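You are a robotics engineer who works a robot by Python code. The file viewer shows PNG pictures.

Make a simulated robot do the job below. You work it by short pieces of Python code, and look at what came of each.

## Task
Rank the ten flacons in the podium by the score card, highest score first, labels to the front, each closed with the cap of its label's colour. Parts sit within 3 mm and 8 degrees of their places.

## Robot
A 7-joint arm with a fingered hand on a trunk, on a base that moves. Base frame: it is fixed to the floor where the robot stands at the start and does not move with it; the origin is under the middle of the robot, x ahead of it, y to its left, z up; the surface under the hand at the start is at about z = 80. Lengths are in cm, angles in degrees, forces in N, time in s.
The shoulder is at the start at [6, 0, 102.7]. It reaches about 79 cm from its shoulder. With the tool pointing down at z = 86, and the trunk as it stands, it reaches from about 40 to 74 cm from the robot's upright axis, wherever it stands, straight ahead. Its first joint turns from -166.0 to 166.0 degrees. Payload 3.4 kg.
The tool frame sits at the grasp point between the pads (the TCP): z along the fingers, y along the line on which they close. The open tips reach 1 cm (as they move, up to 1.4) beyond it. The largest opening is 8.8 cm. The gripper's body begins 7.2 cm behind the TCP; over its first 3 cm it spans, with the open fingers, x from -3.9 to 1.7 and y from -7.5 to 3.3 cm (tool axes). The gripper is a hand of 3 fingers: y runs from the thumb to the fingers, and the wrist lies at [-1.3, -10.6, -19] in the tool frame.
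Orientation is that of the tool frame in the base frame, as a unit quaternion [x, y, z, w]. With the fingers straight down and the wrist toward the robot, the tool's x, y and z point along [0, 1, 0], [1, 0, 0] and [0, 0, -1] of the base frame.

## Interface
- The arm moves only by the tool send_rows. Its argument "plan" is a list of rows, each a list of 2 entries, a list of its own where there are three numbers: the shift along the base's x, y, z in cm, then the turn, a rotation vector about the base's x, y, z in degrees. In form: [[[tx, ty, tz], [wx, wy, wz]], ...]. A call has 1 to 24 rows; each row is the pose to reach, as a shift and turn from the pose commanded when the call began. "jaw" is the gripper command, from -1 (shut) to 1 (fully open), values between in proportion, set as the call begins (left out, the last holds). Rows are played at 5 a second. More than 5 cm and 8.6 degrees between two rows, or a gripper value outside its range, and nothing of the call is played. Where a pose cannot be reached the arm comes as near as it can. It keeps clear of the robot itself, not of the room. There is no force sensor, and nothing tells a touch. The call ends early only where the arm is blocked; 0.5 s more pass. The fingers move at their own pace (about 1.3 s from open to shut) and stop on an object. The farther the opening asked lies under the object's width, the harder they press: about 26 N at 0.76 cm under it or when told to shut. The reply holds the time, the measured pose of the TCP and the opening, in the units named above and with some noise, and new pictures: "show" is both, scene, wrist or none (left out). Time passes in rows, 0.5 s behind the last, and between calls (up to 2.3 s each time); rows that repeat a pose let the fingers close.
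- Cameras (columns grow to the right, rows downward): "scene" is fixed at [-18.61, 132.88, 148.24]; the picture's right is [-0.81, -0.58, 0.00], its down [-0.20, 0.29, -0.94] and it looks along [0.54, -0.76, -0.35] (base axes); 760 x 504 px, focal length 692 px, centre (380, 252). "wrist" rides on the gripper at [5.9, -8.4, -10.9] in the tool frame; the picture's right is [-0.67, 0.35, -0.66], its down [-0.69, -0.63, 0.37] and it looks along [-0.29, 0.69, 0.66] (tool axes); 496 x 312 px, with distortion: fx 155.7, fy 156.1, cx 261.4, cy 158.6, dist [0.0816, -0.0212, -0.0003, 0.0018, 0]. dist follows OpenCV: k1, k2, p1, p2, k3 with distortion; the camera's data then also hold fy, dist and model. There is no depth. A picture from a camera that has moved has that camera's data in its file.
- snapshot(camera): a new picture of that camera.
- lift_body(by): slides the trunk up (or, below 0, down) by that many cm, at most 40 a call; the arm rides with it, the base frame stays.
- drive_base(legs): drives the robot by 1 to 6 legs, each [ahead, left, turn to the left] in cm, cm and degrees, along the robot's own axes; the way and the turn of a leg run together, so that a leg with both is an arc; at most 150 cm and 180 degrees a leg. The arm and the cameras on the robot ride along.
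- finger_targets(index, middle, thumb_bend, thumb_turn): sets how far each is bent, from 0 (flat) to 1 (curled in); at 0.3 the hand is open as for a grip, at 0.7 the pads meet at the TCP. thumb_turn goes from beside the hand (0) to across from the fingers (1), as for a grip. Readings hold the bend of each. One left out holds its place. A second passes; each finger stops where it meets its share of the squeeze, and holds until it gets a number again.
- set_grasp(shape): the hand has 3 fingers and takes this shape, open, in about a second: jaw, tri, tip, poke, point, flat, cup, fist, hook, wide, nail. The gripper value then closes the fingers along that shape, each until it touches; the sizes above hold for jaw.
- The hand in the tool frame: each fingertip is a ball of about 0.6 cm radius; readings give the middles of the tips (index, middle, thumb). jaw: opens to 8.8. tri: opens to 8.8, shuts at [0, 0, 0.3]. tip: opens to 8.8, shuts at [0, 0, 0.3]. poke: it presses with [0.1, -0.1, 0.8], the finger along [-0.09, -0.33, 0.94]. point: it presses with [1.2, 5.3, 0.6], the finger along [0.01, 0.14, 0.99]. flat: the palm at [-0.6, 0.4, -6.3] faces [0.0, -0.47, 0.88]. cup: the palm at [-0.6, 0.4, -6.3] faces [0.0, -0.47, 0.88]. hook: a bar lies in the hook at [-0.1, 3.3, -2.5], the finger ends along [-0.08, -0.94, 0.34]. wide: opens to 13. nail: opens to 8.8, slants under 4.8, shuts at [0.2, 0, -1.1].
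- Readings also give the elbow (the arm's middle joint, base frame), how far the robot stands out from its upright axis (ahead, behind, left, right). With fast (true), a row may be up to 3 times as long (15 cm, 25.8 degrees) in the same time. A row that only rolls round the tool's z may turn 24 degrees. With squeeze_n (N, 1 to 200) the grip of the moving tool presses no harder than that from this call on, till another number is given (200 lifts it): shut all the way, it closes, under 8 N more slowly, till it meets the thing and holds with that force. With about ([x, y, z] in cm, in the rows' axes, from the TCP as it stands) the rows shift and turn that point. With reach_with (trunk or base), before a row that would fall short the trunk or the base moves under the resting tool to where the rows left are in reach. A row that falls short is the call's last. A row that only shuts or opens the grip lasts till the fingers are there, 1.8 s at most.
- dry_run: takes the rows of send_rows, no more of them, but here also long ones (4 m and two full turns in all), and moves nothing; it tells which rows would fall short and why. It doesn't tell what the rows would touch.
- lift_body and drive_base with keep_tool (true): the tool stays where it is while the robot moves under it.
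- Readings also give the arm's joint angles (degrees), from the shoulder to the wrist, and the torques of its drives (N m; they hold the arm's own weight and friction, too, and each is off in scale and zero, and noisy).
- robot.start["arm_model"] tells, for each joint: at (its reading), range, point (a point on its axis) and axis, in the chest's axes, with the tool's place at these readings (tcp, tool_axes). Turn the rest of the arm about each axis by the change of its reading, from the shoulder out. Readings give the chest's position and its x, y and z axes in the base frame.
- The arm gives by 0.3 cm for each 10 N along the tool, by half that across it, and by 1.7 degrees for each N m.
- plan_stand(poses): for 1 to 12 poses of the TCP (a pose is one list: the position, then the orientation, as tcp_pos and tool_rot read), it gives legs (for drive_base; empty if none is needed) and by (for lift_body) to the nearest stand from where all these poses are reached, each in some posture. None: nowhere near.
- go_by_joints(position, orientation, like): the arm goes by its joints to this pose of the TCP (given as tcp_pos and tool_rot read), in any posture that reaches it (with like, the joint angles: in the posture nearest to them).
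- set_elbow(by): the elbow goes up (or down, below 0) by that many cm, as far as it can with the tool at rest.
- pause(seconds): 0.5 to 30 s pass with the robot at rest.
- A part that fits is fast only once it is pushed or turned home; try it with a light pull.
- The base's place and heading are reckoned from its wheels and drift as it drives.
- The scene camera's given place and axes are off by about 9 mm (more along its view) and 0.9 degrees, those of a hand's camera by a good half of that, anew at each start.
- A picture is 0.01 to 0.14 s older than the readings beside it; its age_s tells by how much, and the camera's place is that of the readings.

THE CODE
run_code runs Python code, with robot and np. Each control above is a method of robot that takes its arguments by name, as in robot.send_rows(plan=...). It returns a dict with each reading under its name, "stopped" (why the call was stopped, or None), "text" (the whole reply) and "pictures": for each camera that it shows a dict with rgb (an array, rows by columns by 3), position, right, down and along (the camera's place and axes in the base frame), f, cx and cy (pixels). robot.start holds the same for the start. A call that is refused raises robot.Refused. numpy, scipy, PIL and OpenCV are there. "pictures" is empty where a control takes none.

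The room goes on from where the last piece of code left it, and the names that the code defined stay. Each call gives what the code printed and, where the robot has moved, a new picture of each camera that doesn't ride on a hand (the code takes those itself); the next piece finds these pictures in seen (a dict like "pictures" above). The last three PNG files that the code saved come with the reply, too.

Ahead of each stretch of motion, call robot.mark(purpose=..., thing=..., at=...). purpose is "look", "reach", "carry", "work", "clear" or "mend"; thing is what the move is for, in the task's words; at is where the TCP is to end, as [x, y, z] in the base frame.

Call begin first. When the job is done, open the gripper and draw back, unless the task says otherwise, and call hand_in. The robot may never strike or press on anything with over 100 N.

Request:
begin()

```text
The code runs in /workdir/runs/start0.
time_s: 0.0
tcp_pos: [46.52, -1.18, 115.62]
tool_rot: [0.707, 0.707, 0.0, 0.0]
width: 8.77
shape: jaw
bend: [0.3, 0.3, 0.3, 0.97]
fingertips: [[0.51, 4.92, 0.21], [-0.84, 4.97, 0.29], [-0.03, -4.96, 0.11]]
joint angles: [0.9, -9.0, -3.5, 94.9, 2.6, 57.2, -5.2]
joint torques: [0.27, -4.27, -0.33, -5.95, 0.06, -0.49, 0.07]
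elbow: [5.29, -0.42, 129.07]
trunk travel left (down, up): [-50.0, 9.0]
robot x, y, heading: [0.28, -0.02, 0.0]
stands out: [52.9, 24.5, 23.9, 23.6]
chest position: [-0.04, 0.12, 102.73]
chest axes: [[1.0, 0.0, 0.0005], [0.0, 1.0, -0.0005], [-0.0005, 0.0005, 1.0]]
at 0 s; pictures: scene
```

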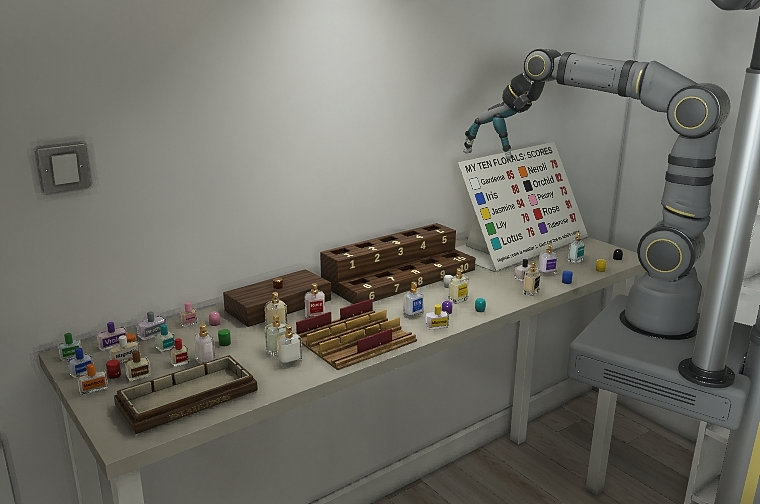

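```python
import numpy as np, cv2, json
from PIL import Image
print({k:(v if k!='pictures' else None) for k,v in robot.start.items()})
s=robot.snapshot(camera='scene')
w=robot.snapshot(camera='wrist')
for r in (s,w):
    for c,p in r['pictures'].items():
        print(c,{k:v for k,v in p.items() if k!='rgb'})
sc=s['pictures']['scene']; wr=w['pictures']['wrist']
def up(img,box=None,k=3,name='a.png'):
    im=Image.fromarray(img)
    if box: im=im.crop(box)
    im=im.resize((int(im.width*k),int(im.height*k)),Image.LANCZOS); im.save(name)
up(sc['rgb'],(380,130,660,340),5,'a.png')
up(sc['rgb'],(30,230,430,450),4,'b.png')
up(wr['rgb'],None,3,'c.png')
```

```text
{'stopped': None, 'text': 'time_s: 0.0\ntcp_pos: [46.52, -1.18, 115.62]\ntool_rot: [0.707, 0.707, 0.0, 0.0]\nwidth: 8.77\nshape: jaw\nbend: [0.3, 0.3, 0.3, 0.97]\nfingertips: [[0.51, 4.92, 0.21], [-0.84, 4.97, 0.29], [-0.03, -4.96, 0.11]]\njoint angles: [0.9, -9.0, -3.5, 94.9, 2.6, 57.2, -5.2]\njoint torques: [0.27, -4.27, -0.33, -5.95, 0.06, -0.49, 0.07]\nelbow: [5.29, -0.42, 129.07]\ntrunk travel left (down, up): [-50.0, 9.0]\nrobot x, y, heading: [0.28, -0.02, 0.0]\nstands out: [52.9, 24.5, 23.9, 23.6]\nchest position: [-0.04, 0.12, 102.73]\nchest axes: [[1.0, 0.0, 0.0005], [0.0, 1.0, -0.0005], [-0.0005, 0.0005, 1.0]]', 'time_s': 0.0, 'tcp_pos': [46.52, -1.18, 115.62], 'tool_rot': [0.707, 0.707, 0.0, 0.0], 'width': 8.77, 'shape': 'jaw', 'bend': [0.3, 0.3, 0.3, 0.97], 'fingertips': [[0.51, 4.92, 0.21], [-0.84, 4.97, 0.29], [-0.03, -4.96, 0.11]], 'joint angles': [0.9, -9.0, -3.5, 94.9, 2.6, 57.2, -5.2], 'joint torques': [0.27, -4.27, -0.33, -5.95, 0.06, -0.49, 0.07], 'elbow': [5.29, -0.42, 129.07], 'trunk travel left (down, up)': [-50.0, 9.0], 'robot x, y, heading': [0.28, -0.02, 0.0], 'stands out': [52.9, 24.5, 23.9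, 23.6], 'chest position': [-0.04, 0.12, 102.73], 'chest axes': [[1.0, 0.0, 0.0005], [0.0, 1.0, -0.0005], [-0.0005, 0.0005, 1.0]], 'pictures': None, 'arm_model': {'at': [0.88, -9.0, -3.47, 94.91, 2.57, 57.19, -5.16], 'range': [[-164.0, 164.0], [-84.0, 118.0], [-147.0, 147.0], [2.0, 147.0], [-164.0, 164.0], [-115.0, 115.0], [-172.0, 172.0]], 'point': [[6.05, -0.04, -15.32], [6.05, -0.05, 0.03], [4.84, -0.04, 7.75], [5.37, -0.26, 26.28], [15.01, -1.03, 30.4], [36.02, -2.63, 31.89], [40.23, -2.63, 26.29]], 'axis': [[-0.0005, 0.0005, -1.0], [0.0154, 0.9999, 0.0005], [-0.1559, 0.0019, 0.9878], [0.0752, 0.9971, 0.0099], [0.9946, -0.0757, 0.0704], [0.0719, 0.9959, 0.0547], [0.6014, 0.0004, -0.799]], 'slides': [False, False, False, False, False, False, False], 'tcp': [46.6, -1.35, 12.9], 'tool_axes': [[0.0, 1.0, 0.0006], [1.0, 0.0, -0.0005], [-0.0005, 0.0006, -1.0]]}}
scene {'position': array([-18.61, 132.88, 148.24]), 'right': array([-0.8132, -0.582 ,  0.    ]), 'down': array([-0.2044,  0.2856, -0.9363]), 'along': array([ 0.5449, -0.7614, -0.3512]), 'f': 692.4, 'cx': 380.0, 'cy': 252.0, 'age_s': 0.065}
wrist {'position': array([ 38.1 ,   4.65, 126.62]), 'right': array([ 0.3476, -0.6692,  0.6568]), 'down': array([-0.6295, -0.6857, -0.3654]), 'along': array([ 0.6949, -0.2865, -0.6597]), 'f': 155.7, 'cx': 261.4, 'cy': 158.6, 'fy': 156.1, 'dist': array([ 0.0816, -0.0212, -0.0003,  0.0018,  0.    ]), 'model': 'radial', 'age_s': 0.033}
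at 0 s; pictures: a.png, b.png, c.png
```

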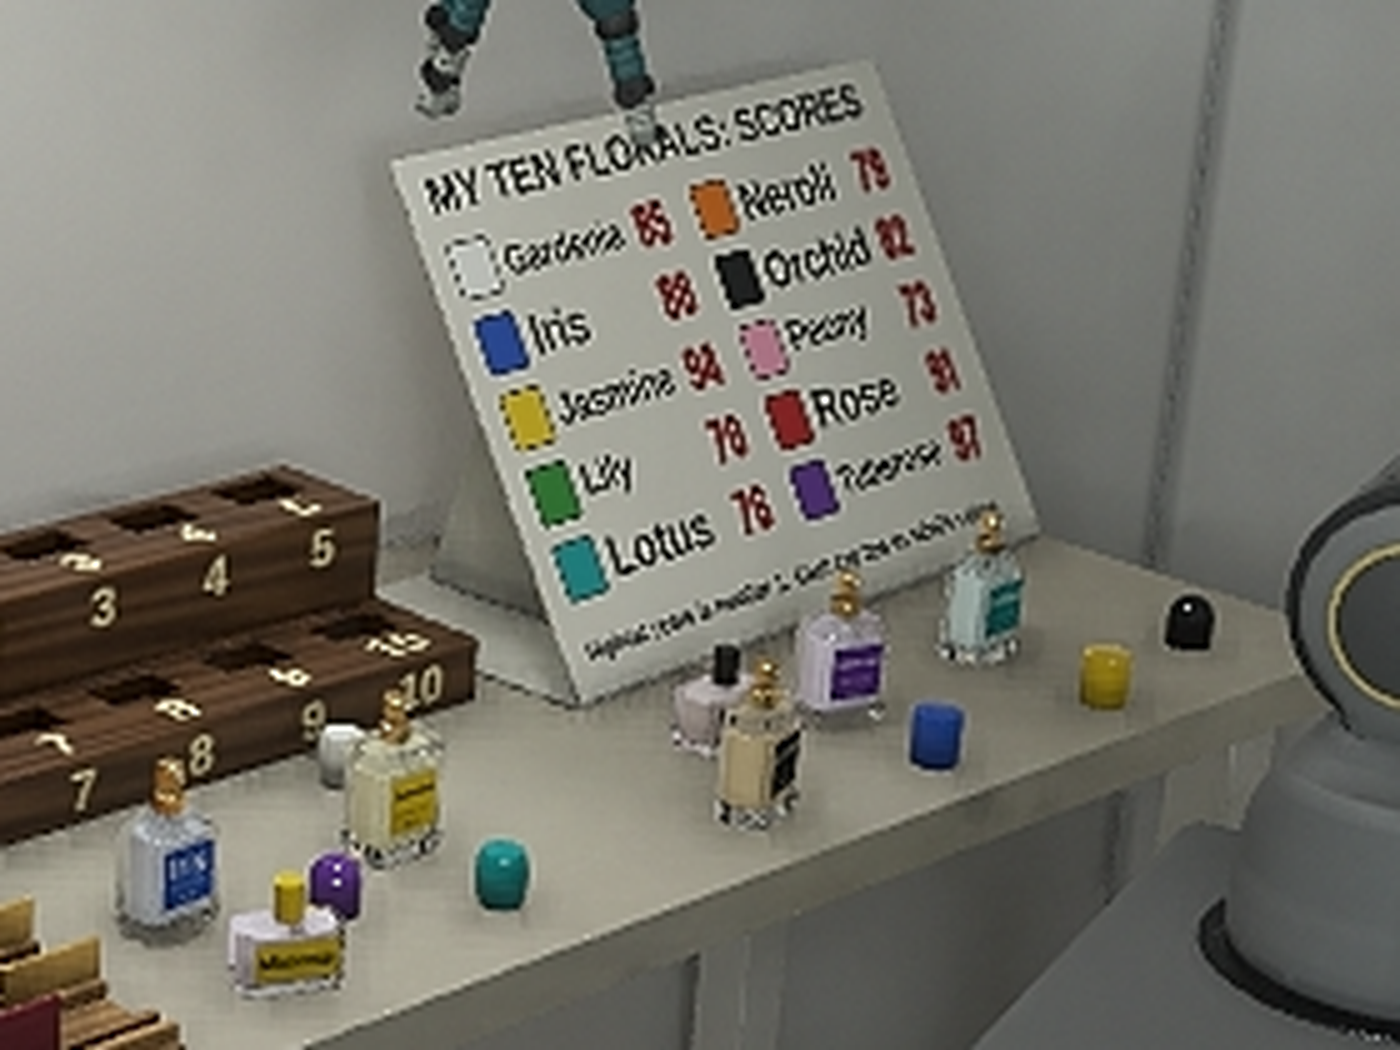

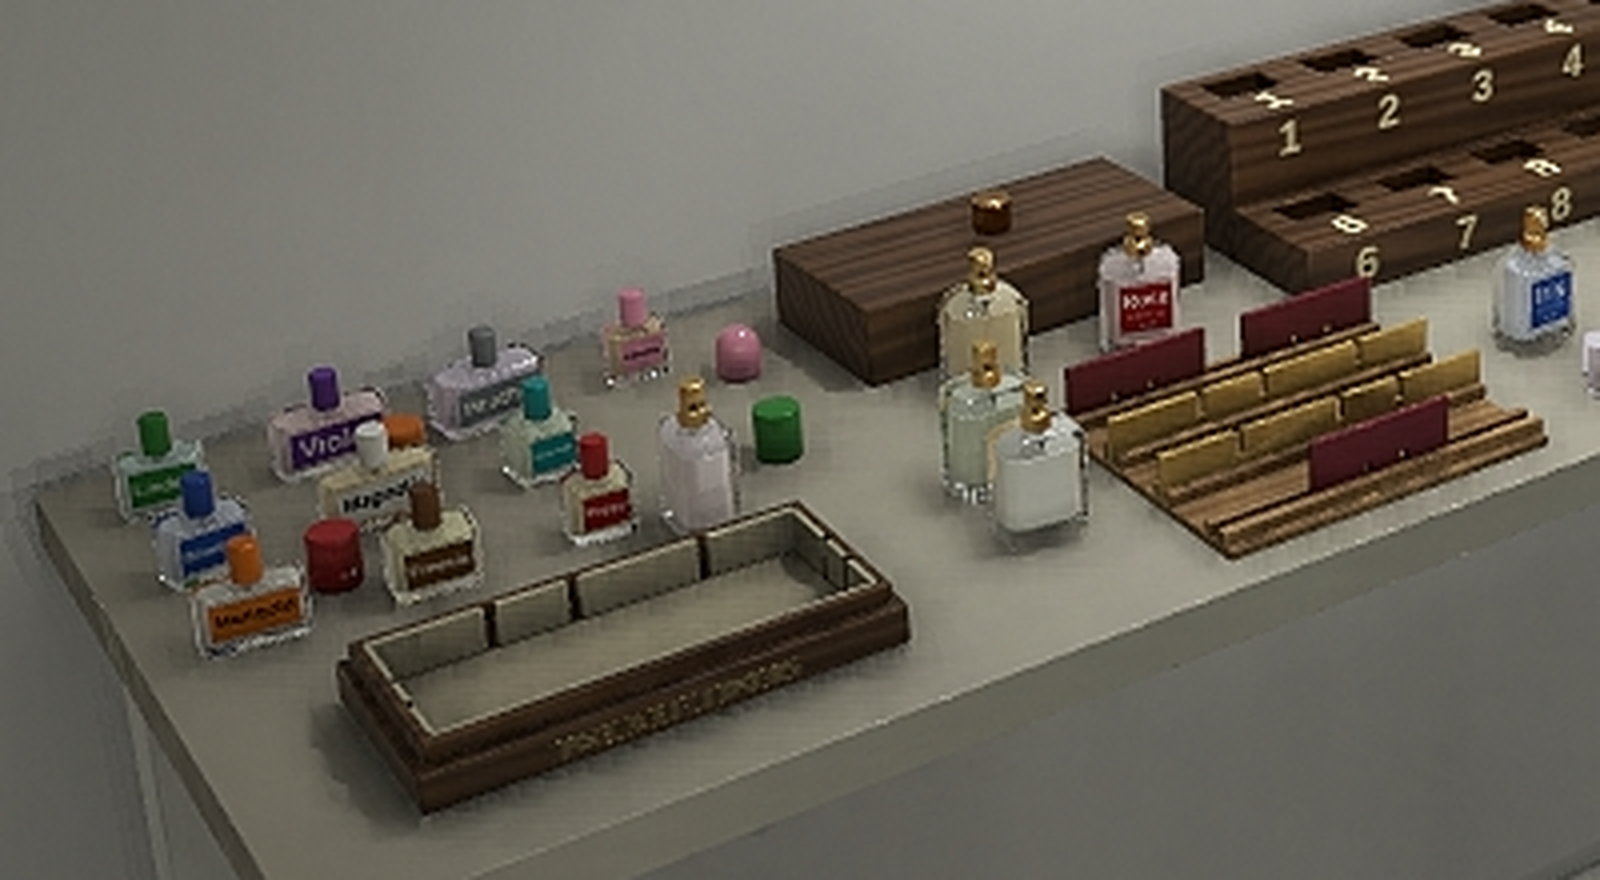

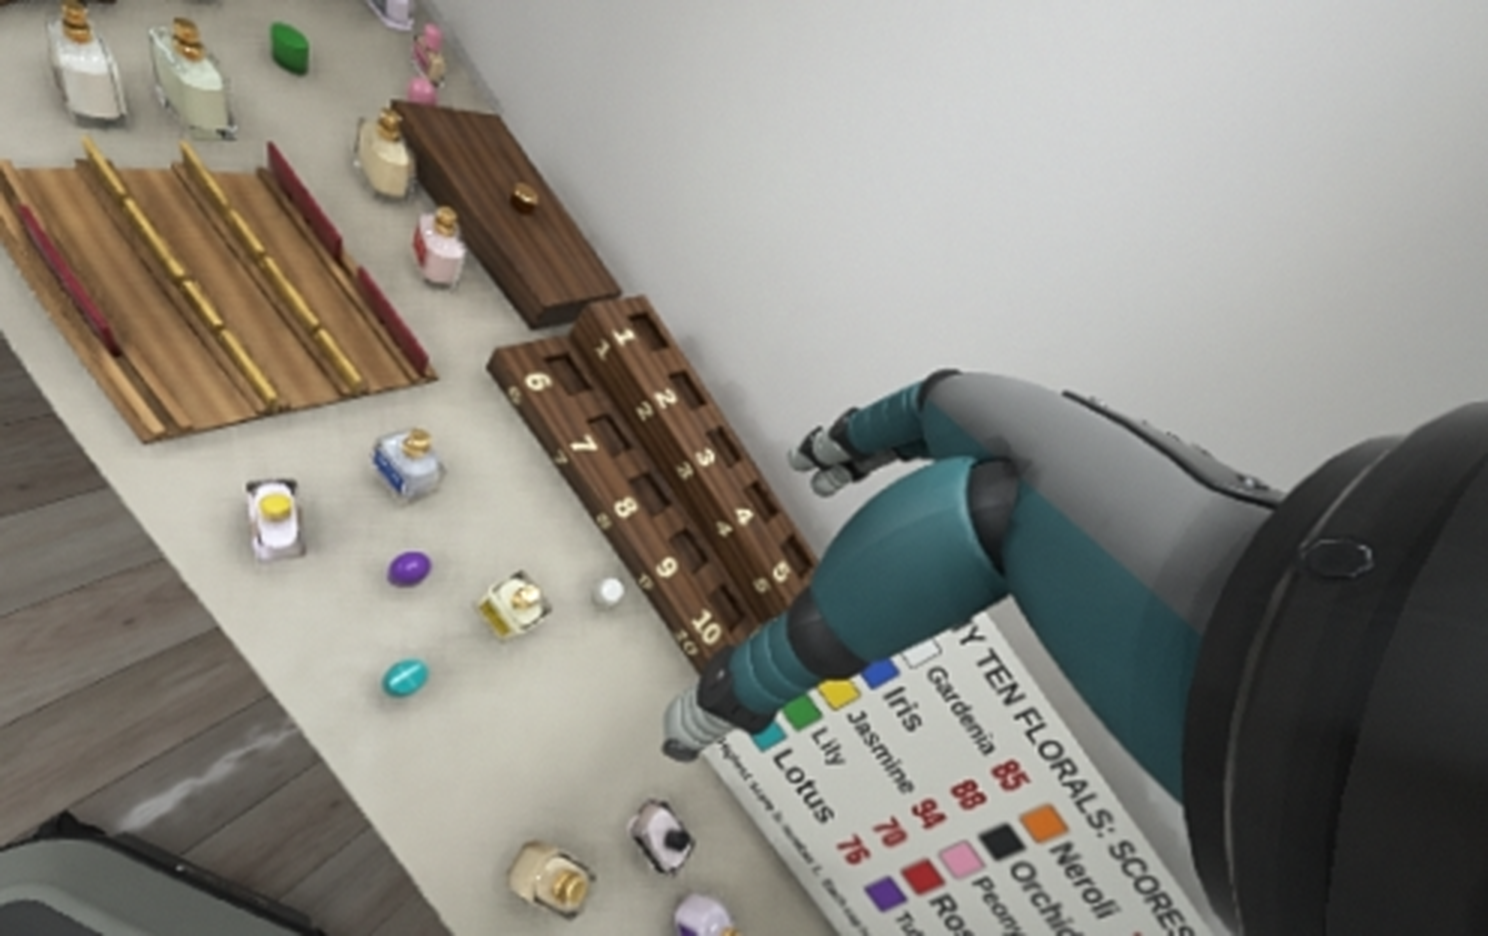

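```python
from scipy.spatial.transform import Rotation as Rot
def snapavg(cam,n=6):
    ims=[];ps=[];rs=[]
    for i in range(n):
        r=robot.snapshot(camera=cam); p=r['pictures'][cam]; ims.append(p['rgb'].astype(float)); ps.append(p); rs.append(r)
    p=dict(ps[0]); p['rgb']=np.clip(np.mean(ims,0)+0.5,0,255).astype(np.uint8)
    for k in ('position','right','down','along'): p[k]=np.mean([q[k] for q in ps],0)
    p['r']=rs[-1]
    if 'tcp_pos' in rs[0]:
        p['tcp']=np.mean([r['tcp_pos'] for r in rs],0)
        p['R']=Rot.from_quat([r['tool_rot'] for r in rs]).mean().as_matrix()
    p['all']=[{k:v for k,v in q.items() if k!='rgb'} for q in ps]
    return p
S0=snapavg('scene',8); W0=snapavg('wrist',8)
print(W0['r'].keys()); print(W0['r']['text'])
for q in W0['all']: print(q['position'],q['right'],q['age_s'])
def ray(p,uv):
    uv=np.array(uv,float).reshape(-1,2)
    if 'dist' in p:
        K=np.array([[p['f'],0,p['cx']],[0,p['fy'],p['cy']],[0,0,1]])
        n=cv2.undistortPointsIter(uv.reshape(-1,1,2),K,np.array(p['dist']),None,None,(3,100,1e-9)).reshape(-1,2)
    else: n=(uv-[p['cx'],p['cy']])/p['f']
    d=n[:,:1]*p['right']+n[:,1:]*p['down']+p['along']
    return d/np.linalg.norm(d,axis=1)[:,None]
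def hit(p,uv,z=80):
    d=ray(p,uv); t=(z-p['position'][2])/d[:,2]
    return np.squeeze(p['position']+d*t[:,None])
def proj(p,X):
    X=np.array(X,float).reshape(-1,3)-p['position']
    c=np.stack([X@p['right'],X@p['down'],X@p['along']],1)
    x=c[:,0]/c[:,2];y=c[:,1]/c[:,2]
    if 'dist' in p:
        k1,k2,p1,p2,k3=p['dist']; r2=x*x+y*y; g=1+k1*r2+k2*r2*r2+k3*r2**3
        x,y=x*g+2*p1*x*y+p2*(r2+2*x*x), y*g+p1*(r2+2*y*y)+2*p2*x*y
        return np.squeeze(np.stack([x*p['f']+p['cx'],y*p['fy']+p['cy']],1))
    return np.squeeze(np.stack([x*p['f']+p['cx'],y*p['f']+p['cy']],1))
np.set_printoptions(precision=2,suppress=True,linewidth=160)
pts={'iris':(413,316),'jas':(459,300),'orchid':(531,293),'tube':(548,272),'lotus':(576,261),'rose':(315,317),'cream':(276,328),'green':(276,356),'white':(290,362),'pink':(204,361),
'cwhite':(448,286),'cpurple':(447,312),'cteal':(480,310),'cblue':(567,282),'cyellow':(601,270),'cblack':(618,259),'cpink':(214,324),'cgreen':(224,344),'cred':(113,376),'corange':(131,348),
'tabFL':(108,464),'tabBL':(39,356),'tabBR':(586,237),'podFL':(357,304),'podFR':(474,270),'cardFL':(496,271),'cardFR':(588,237)}
for k,v in pts.items(): print(k,hit(S0,v))
up(S0['rgb'],(30,290,250,420),7,'a.png')
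up(S0['rgb'],(230,210,490,380),6,'b.png')
up(W0['rgb'],(0,0,300,312),4,'c.png')
```

```text
dict_keys(['stopped', 'text', 'taken', 'pictures'])
taken
[ 38.1    4.65 126.62] [ 0.3476 -0.6692  0.6568] 0.033
[ 38.1    4.65 126.62] [ 0.3476 -0.6692  0.6568] 0.033
[ 38.1    4.65 126.62] [ 0.3476 -0.6692  0.6568] 0.033
[ 38.1    4.65 126.62] [ 0.3476 -0.6692  0.6568] 0.033
[ 38.1    4.65 126.62] [ 0.3476 -0.6692  0.6568] 0.033
[ 38.1    4.65 126.62] [ 0.3476 -0.6692  0.6568] 0.033
[ 38.1    4.65 126.62] [ 0.3476 -0.6692  0.6568] 0.033
[ 38.1    4.65 126.62] [ 0.3476 -0.6692  0.6568] 0.033
iris [57.35 13.98 80.  ]
jas [53.21  0.37 80.  ]
orchid [ 41.04 -13.35  80.  ]
tube [ 43.03 -28.47  80.  ]
lotus [ 39.99 -40.35  80.  ]
rose [74.95 27.21 80.  ]
cream [78.29 36.28 80.  ]
green [69.68 45.32 80.  ]
white [65.76 45.47 80.  ]
pink [79.85 55.07 80.  ]
cwhite [59.56 -5.35 80.  ]
cpurple [52.18  7.72 80.  ]
cteal [46.56  2.39 80.  ]
cblue [ 36.51 -24.97  80.  ]
cyellow [ 32.27 -37.88  80.  ]
cblack [ 31.21 -48.49  80.  ]
cpink [90.71 42.79 80.  ]
cgreen [81.96 47.89 80.  ]
cred [89.48 68.99 80.  ]
corange [96.16 60.17 80.  ]
tabFL [67.16 85.24 80.  ]
tabBL [108.3   72.96  80.  ]
tabBR [ 44.78 -61.12  80.  ]
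podFL [71.49 16.22 80.  ]
podFR [ 59.38 -18.48  80.  ]
cardFL [ 54.37 -21.21  80.  ]
cardFR [ 44.29 -61.46  80.  ]
at 0 s; pictures: a.png, b.png, c.png
```

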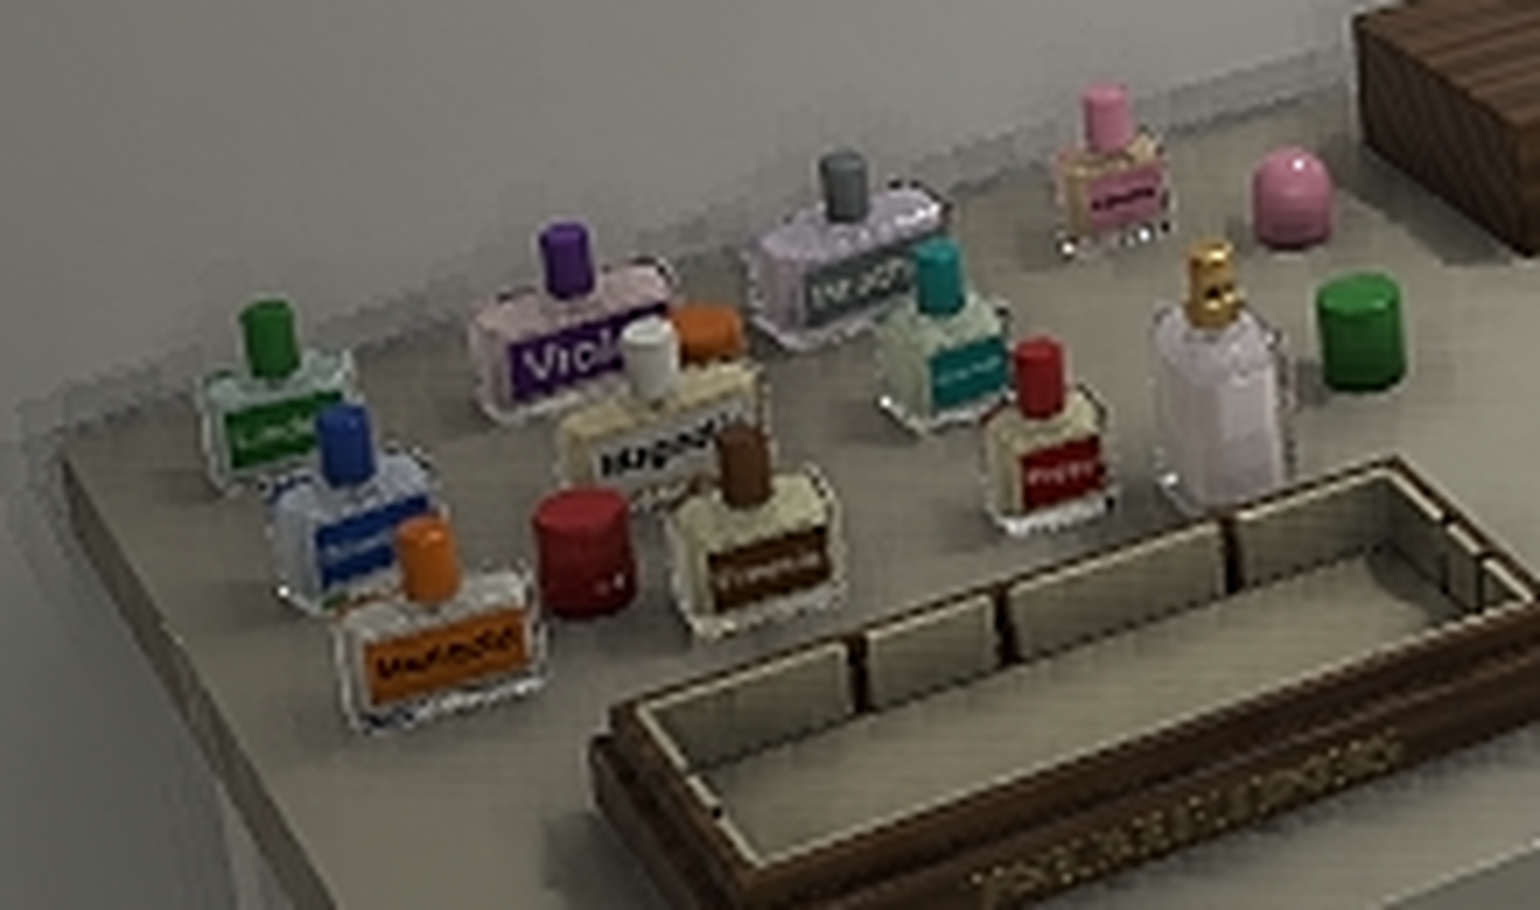

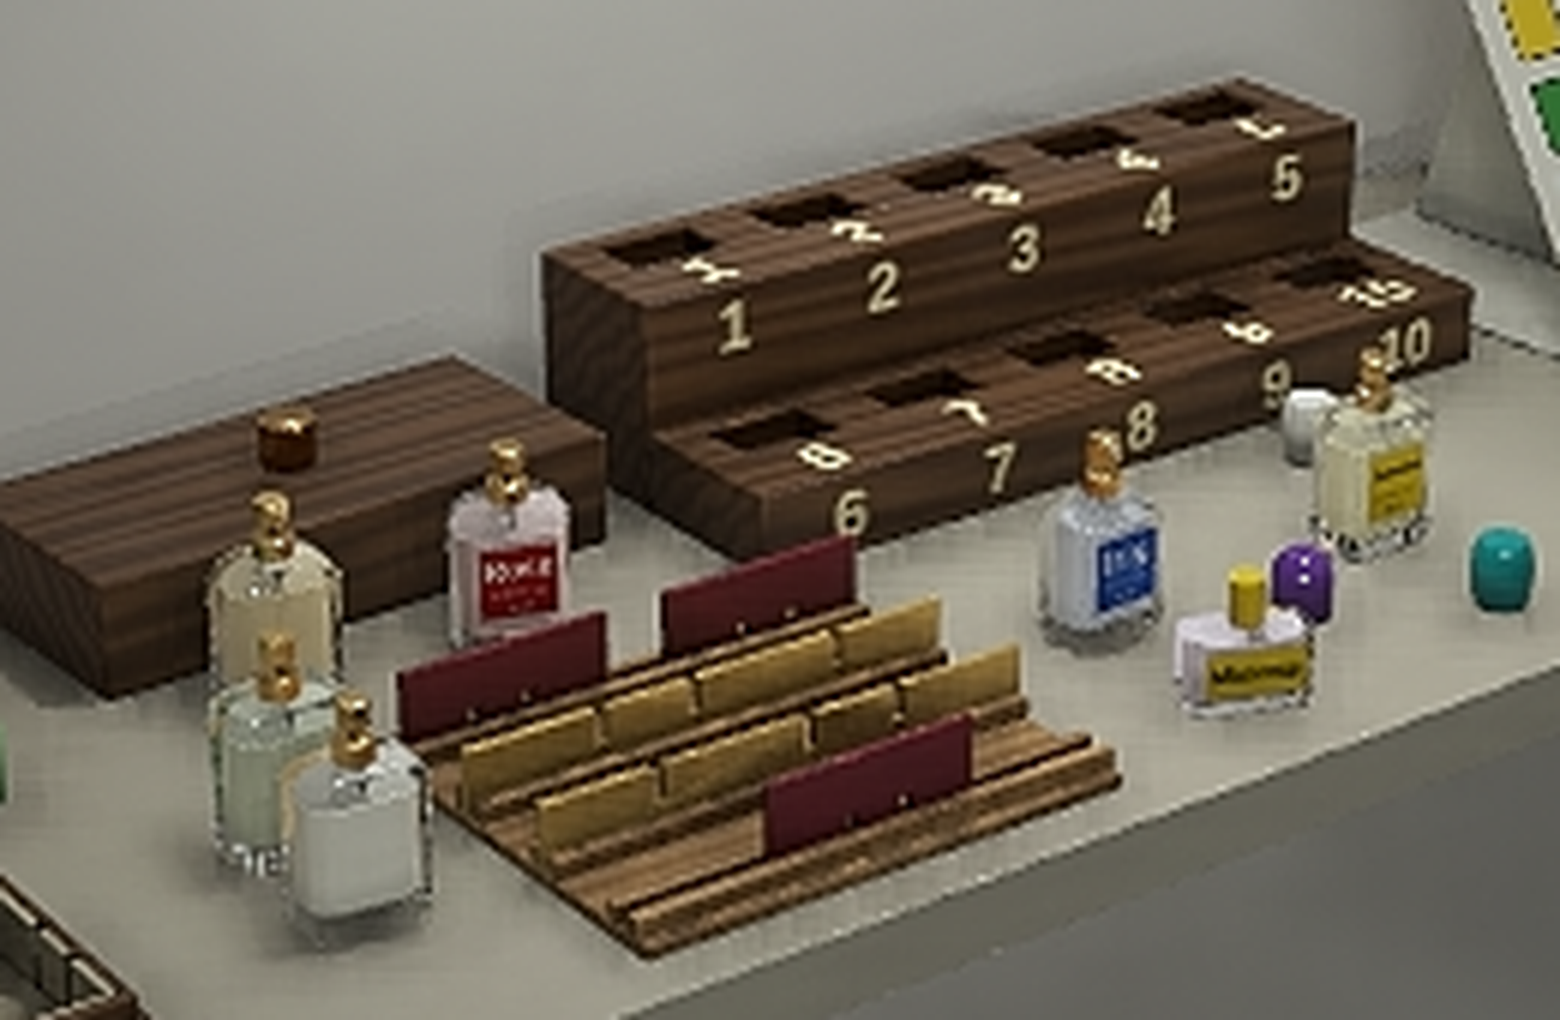

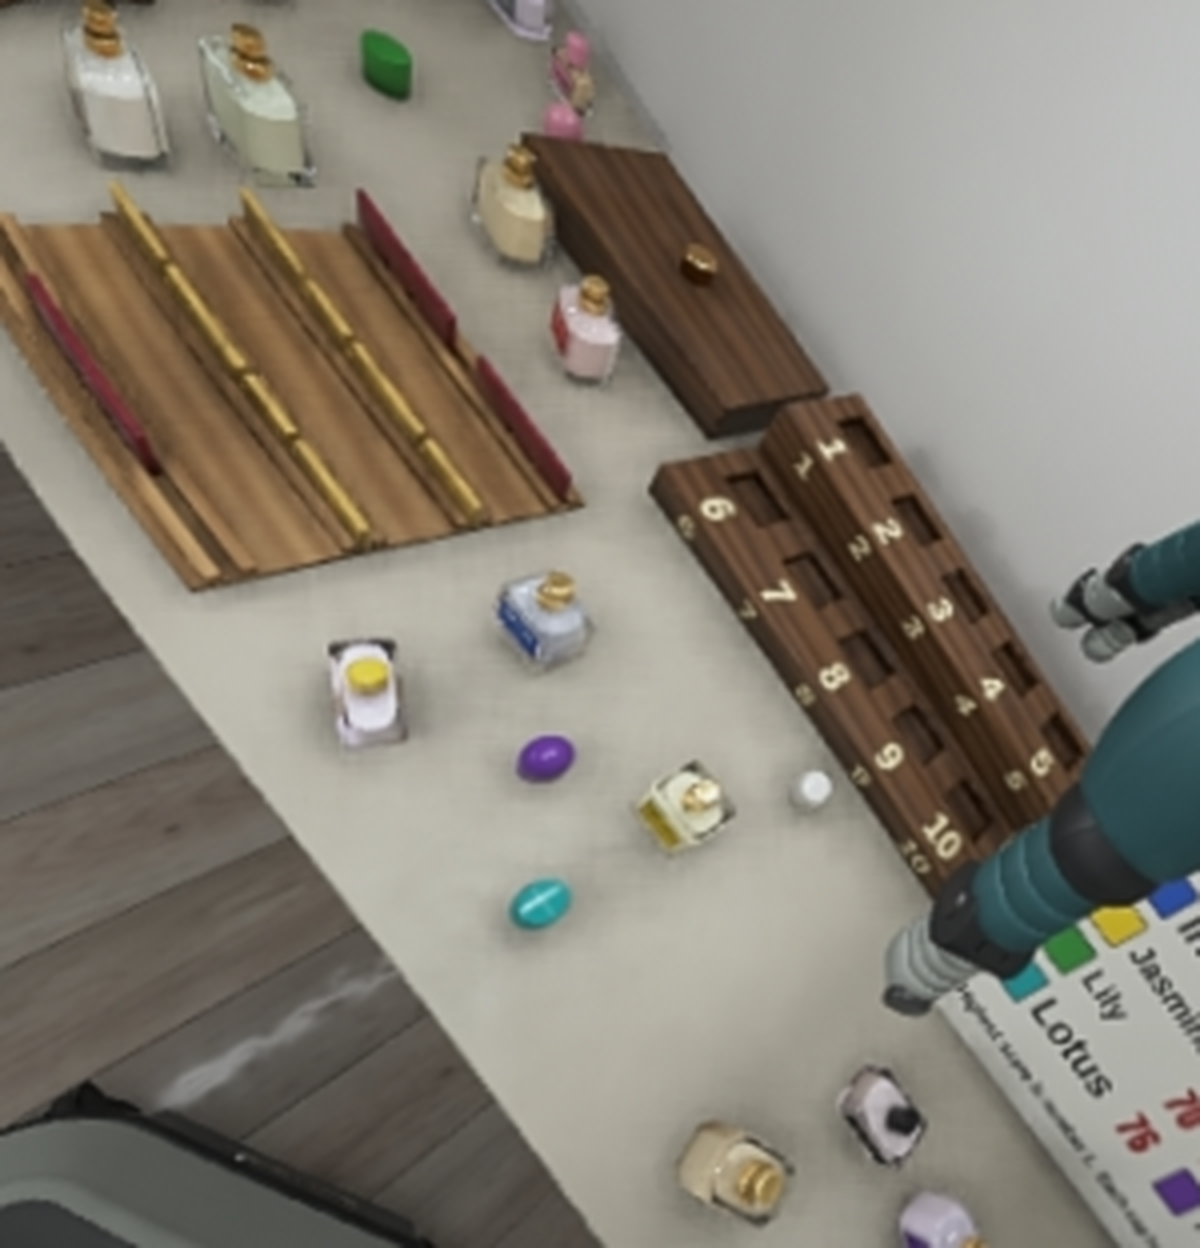

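```python
def tri(obs):
    A=np.zeros((3,3));b=np.zeros(3)
    for p,uv in obs:
        d=ray(p,uv)[0]; M=np.eye(3)-np.outer(d,d); A+=M; b+=M@p['position']
    X=np.linalg.solve(A,b)
    return X,[np.round(proj(p,X)-uv,1) for p,uv in obs]
def sb(x,y): return (230+x/6-.5,210+y/6-.5)
def wc(x,y): return (x/4-.5,y/4-.5)
C={'podFLtop':(sb(762,497),wc(650,487)),'podBLtop':(sb(542,255),wc(860,395)),'podMLtop':(sb(645,305),wc(785,402)),
'iris':(sb(1102,435),wc(558,581)),'jas':(sb(1374,355),wc(706,789)),'rose':(sb(507,445),wc(596,285)),'cream':(sb(272,497),wc(521,152)),'green':(sb(280,640),wc(246,34)),'white':(sb(353,697),wc(97,8)),
'mim':(sb(1246,572),wc(367,671)),'knob':(sb(288,418),wc(702,260)),'rackFR':(sb(1122,785),wc(195,590)),'cwhite':(sb(1310,397),wc(816,786)),'cteal':(sb(1502,535),wc(543,900)),
'p1':(sb(660,245),wc(865,440)),'p6':(sb(770,428),wc(757,497)),'p8':(sb(1062,347),wc(866,655)),'p3':(sb(955,173),wc(966,593))}
for k,(a,b) in C.items():
    X,e=tri([(S0,a),(W0,b)]); print(k,X,e)
print(hit(W0,[wc(0,440),wc(300,850),wc(600,1245)]))
print(hit(S0,[(108,464),(350,378),(600,280)]))
def topview(p,z,x0,x1,y0,y1,res=10,ang=0,org=(0,0)):
    xs=np.arange(x1,x0,-1/res); ys=np.arange(y1,y0,-1/res)
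    Xg,Yg=np.meshgrid(xs,ys,indexing='ij')
    c,s=np.cos(np.radians(ang)),np.sin(np.radians(ang))
    P=np.stack([org[0]+c*Xg-s*Yg,org[1]+s*Xg+c*Yg,np.full_like(Xg,z)],-1).reshape(-1,3)
    uv=proj(p,P).reshape(Xg.shape+(2,)).astype(np.float32)
    d=(P-p['position']); d/=np.linalg.norm(d,axis=1)[:,None]
    uv[((d@p['along'])<0.4).reshape(Xg.shape)]=-10
    return cv2.remap(p['rgb'],uv[...,0],uv[...,1],cv2.INTER_CUBIC)
Image.fromarray(topview(W0,80,20,110,-50,80,11)).save('a.png')
Image.fromarray(topview(S0,80,15,120,-70,95,9)).save('b.png')
```

```text
podFLtop [68.01 18.27 83.25] [array([7.1, 5.5]), array([ 3.7, -6.2])]
podBLtop [83.47 14.11 88.87] [array([2.6, 3.3]), array([ 1.7, -2.5])]
podMLtop [76.24 16.43 89.15] [array([2.8, 3.2]), array([ 1.8, -2.7])]
iris [55.8  14.66 88.3 ] [array([4.7, 2.7]), array([ 3. , -4.9])]
jas [51.64  1.88 88.46] [array([4.7, 1.6]), array([ 2.3, -5.2])]
rose [72.89 28.29 88.05] [array([3.7, 4.1]), array([ 2.4, -3.9])]
cream [76.47 36.88 88.15] [array([3.5, 4.3]), array([ 2.3, -3.9])]
green [68.49 44.8  88.01] [array([4. , 4.4]), array([ 2.8, -4.8])]
white [63.4 46.7 88.2] [array([4.5, 4.6]), array([ 3.4, -5.5])]
mim [48.42 16.35 85.58] [array([5.5, 2.1]), array([ 4.2, -6.1])]
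knob [83.52 28.78 86.64] [array([3.1, 4.1]), array([ 2. , -3.2])]
rackFR [48.37 24.48 80.6 ] [array([5.3, 2.2]), array([ 4.2, -5.5])]
cwhite [57.64 -3.91 83.26] [array([4.5, 1.7]), array([ 1.6, -4.1])]
cteal [44.81  3.67 83.55] [array([5.3, 0.9]), array([ 3. , -6.4])]
p1 [79.75 11.08 89.18] [array([2.8, 3.3]), array([ 1.8, -2.7])]
p6 [72.24 13.37 83.86] [array([3.8, 3.3]), array([ 2. , -3.3])]
p8 [67.84 -0.7  83.94] [array([3.6, 2.4]), array([ 1.5, -3. ])]
p3 [75.22 -3.11 89.31] [array([2.6, 2.5]), array([ 1.4, -2.3])]
[[ 47.73  33.24  80.  ]
 [ 41.22  12.25  80.  ]
 [ 34.36 -10.3   80.  ]]
[[ 67.16  85.24  80.  ]
 [ 52.42  43.36  80.  ]
 [ 30.19 -31.08  80.  ]]
at 0 s; pictures: a.png, b.png
```

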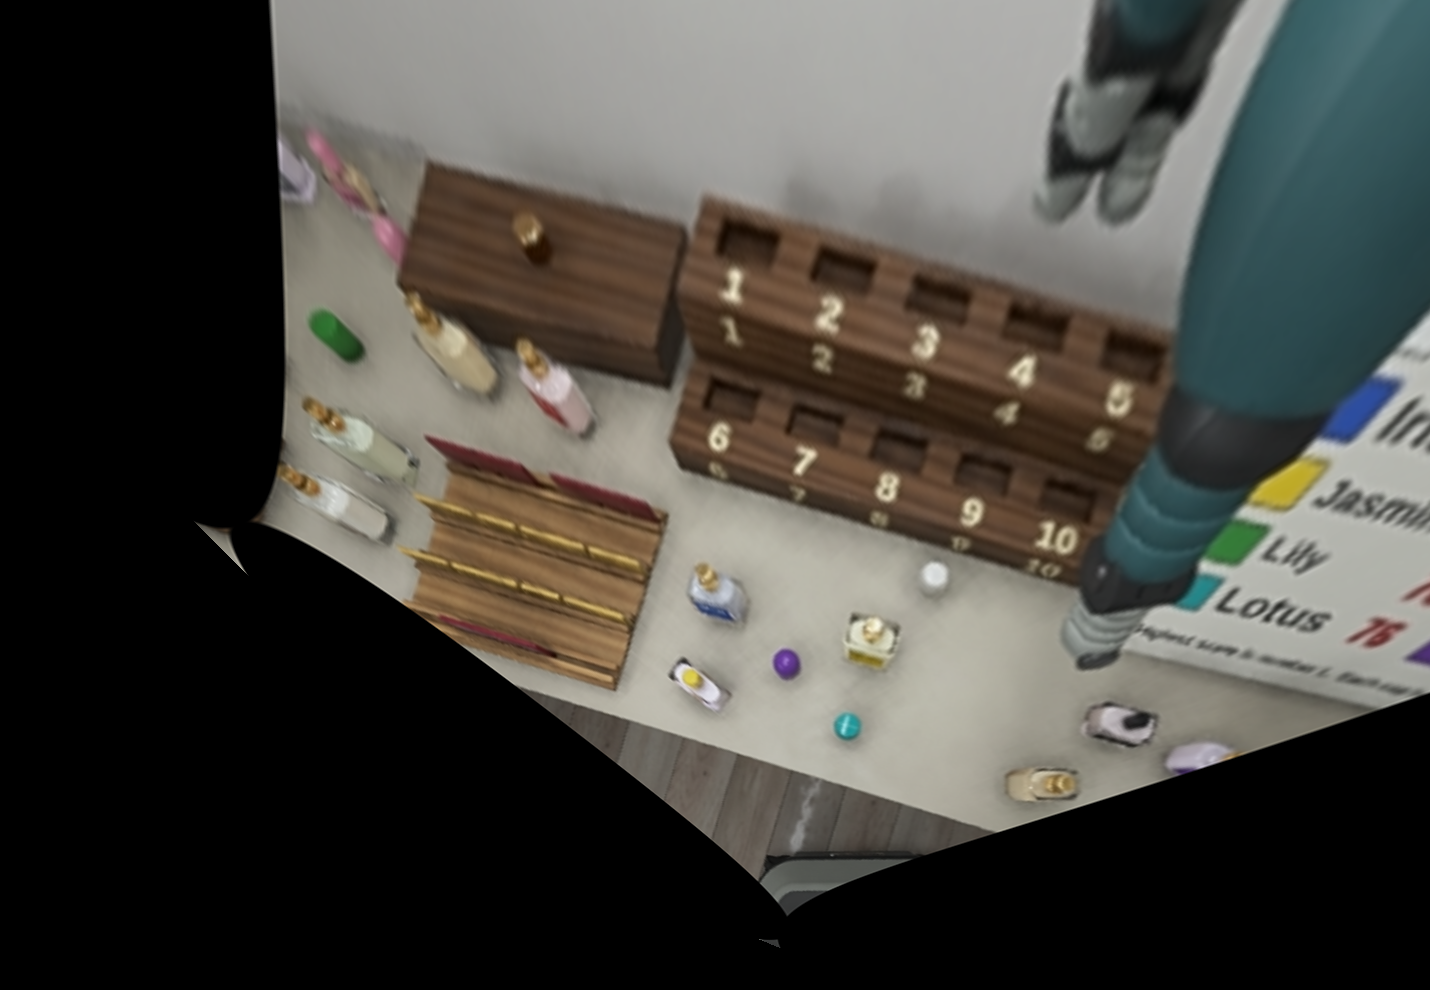

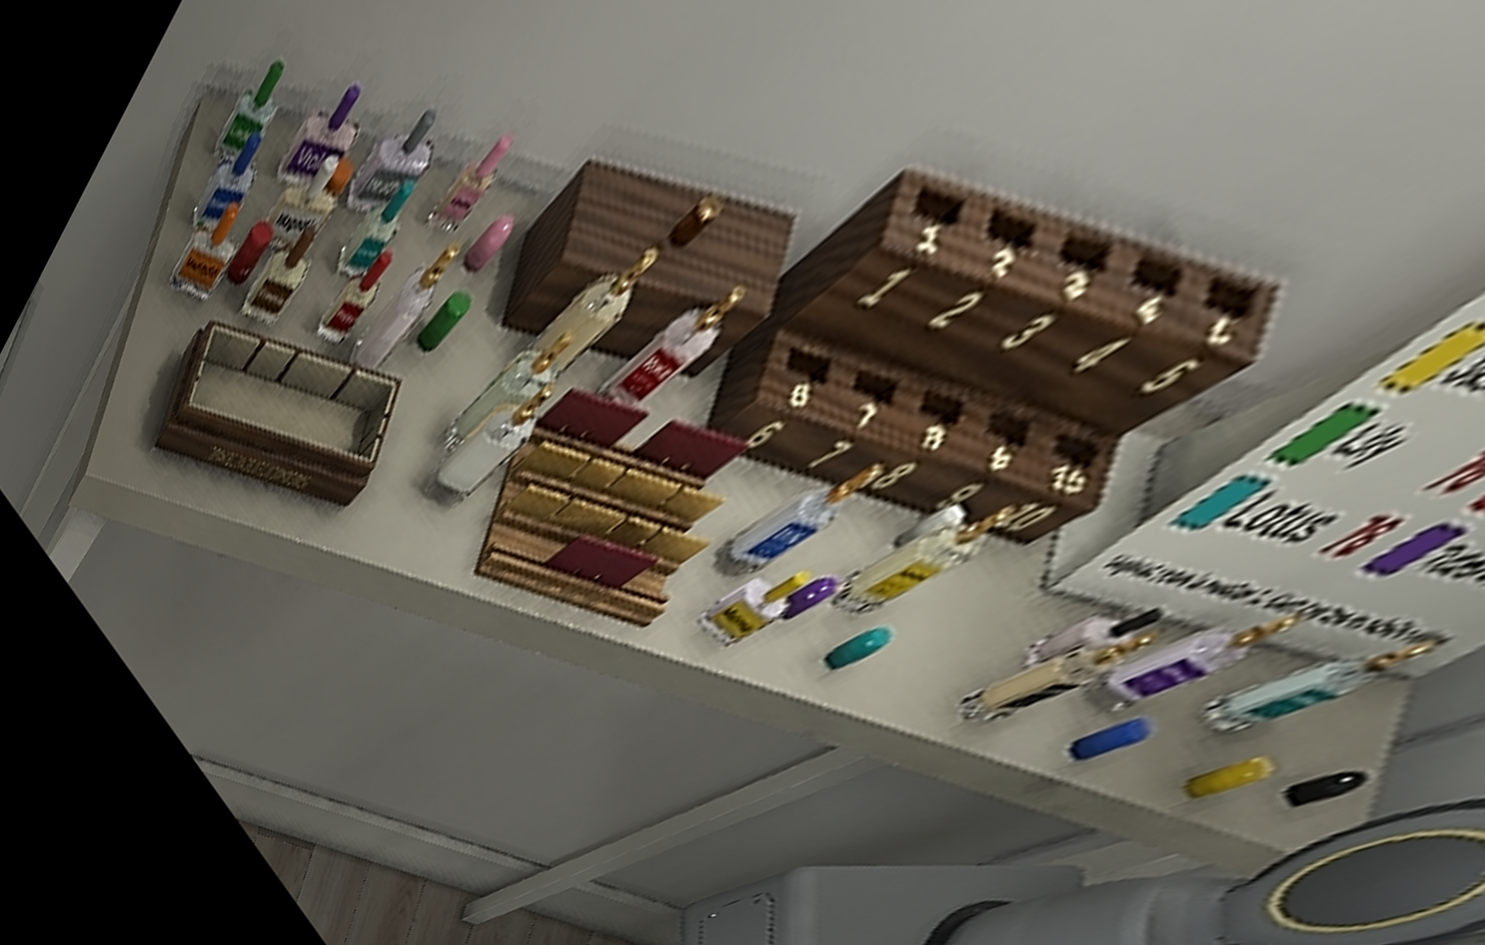

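```python
def enh(img,g=0.6): return (255*(img/255.)**g).astype(np.uint8)
up(enh(S0['rgb']),(480,220,760,504),5,'a.png')
up(enh(S0['rgb']),(440,30,600,180),8,'b.png')
up(enh(W0['rgb']),(0,220,200,312),7,'c.png')
```

```text
at 0 s; pictures: a.png, b.png, c.png
```

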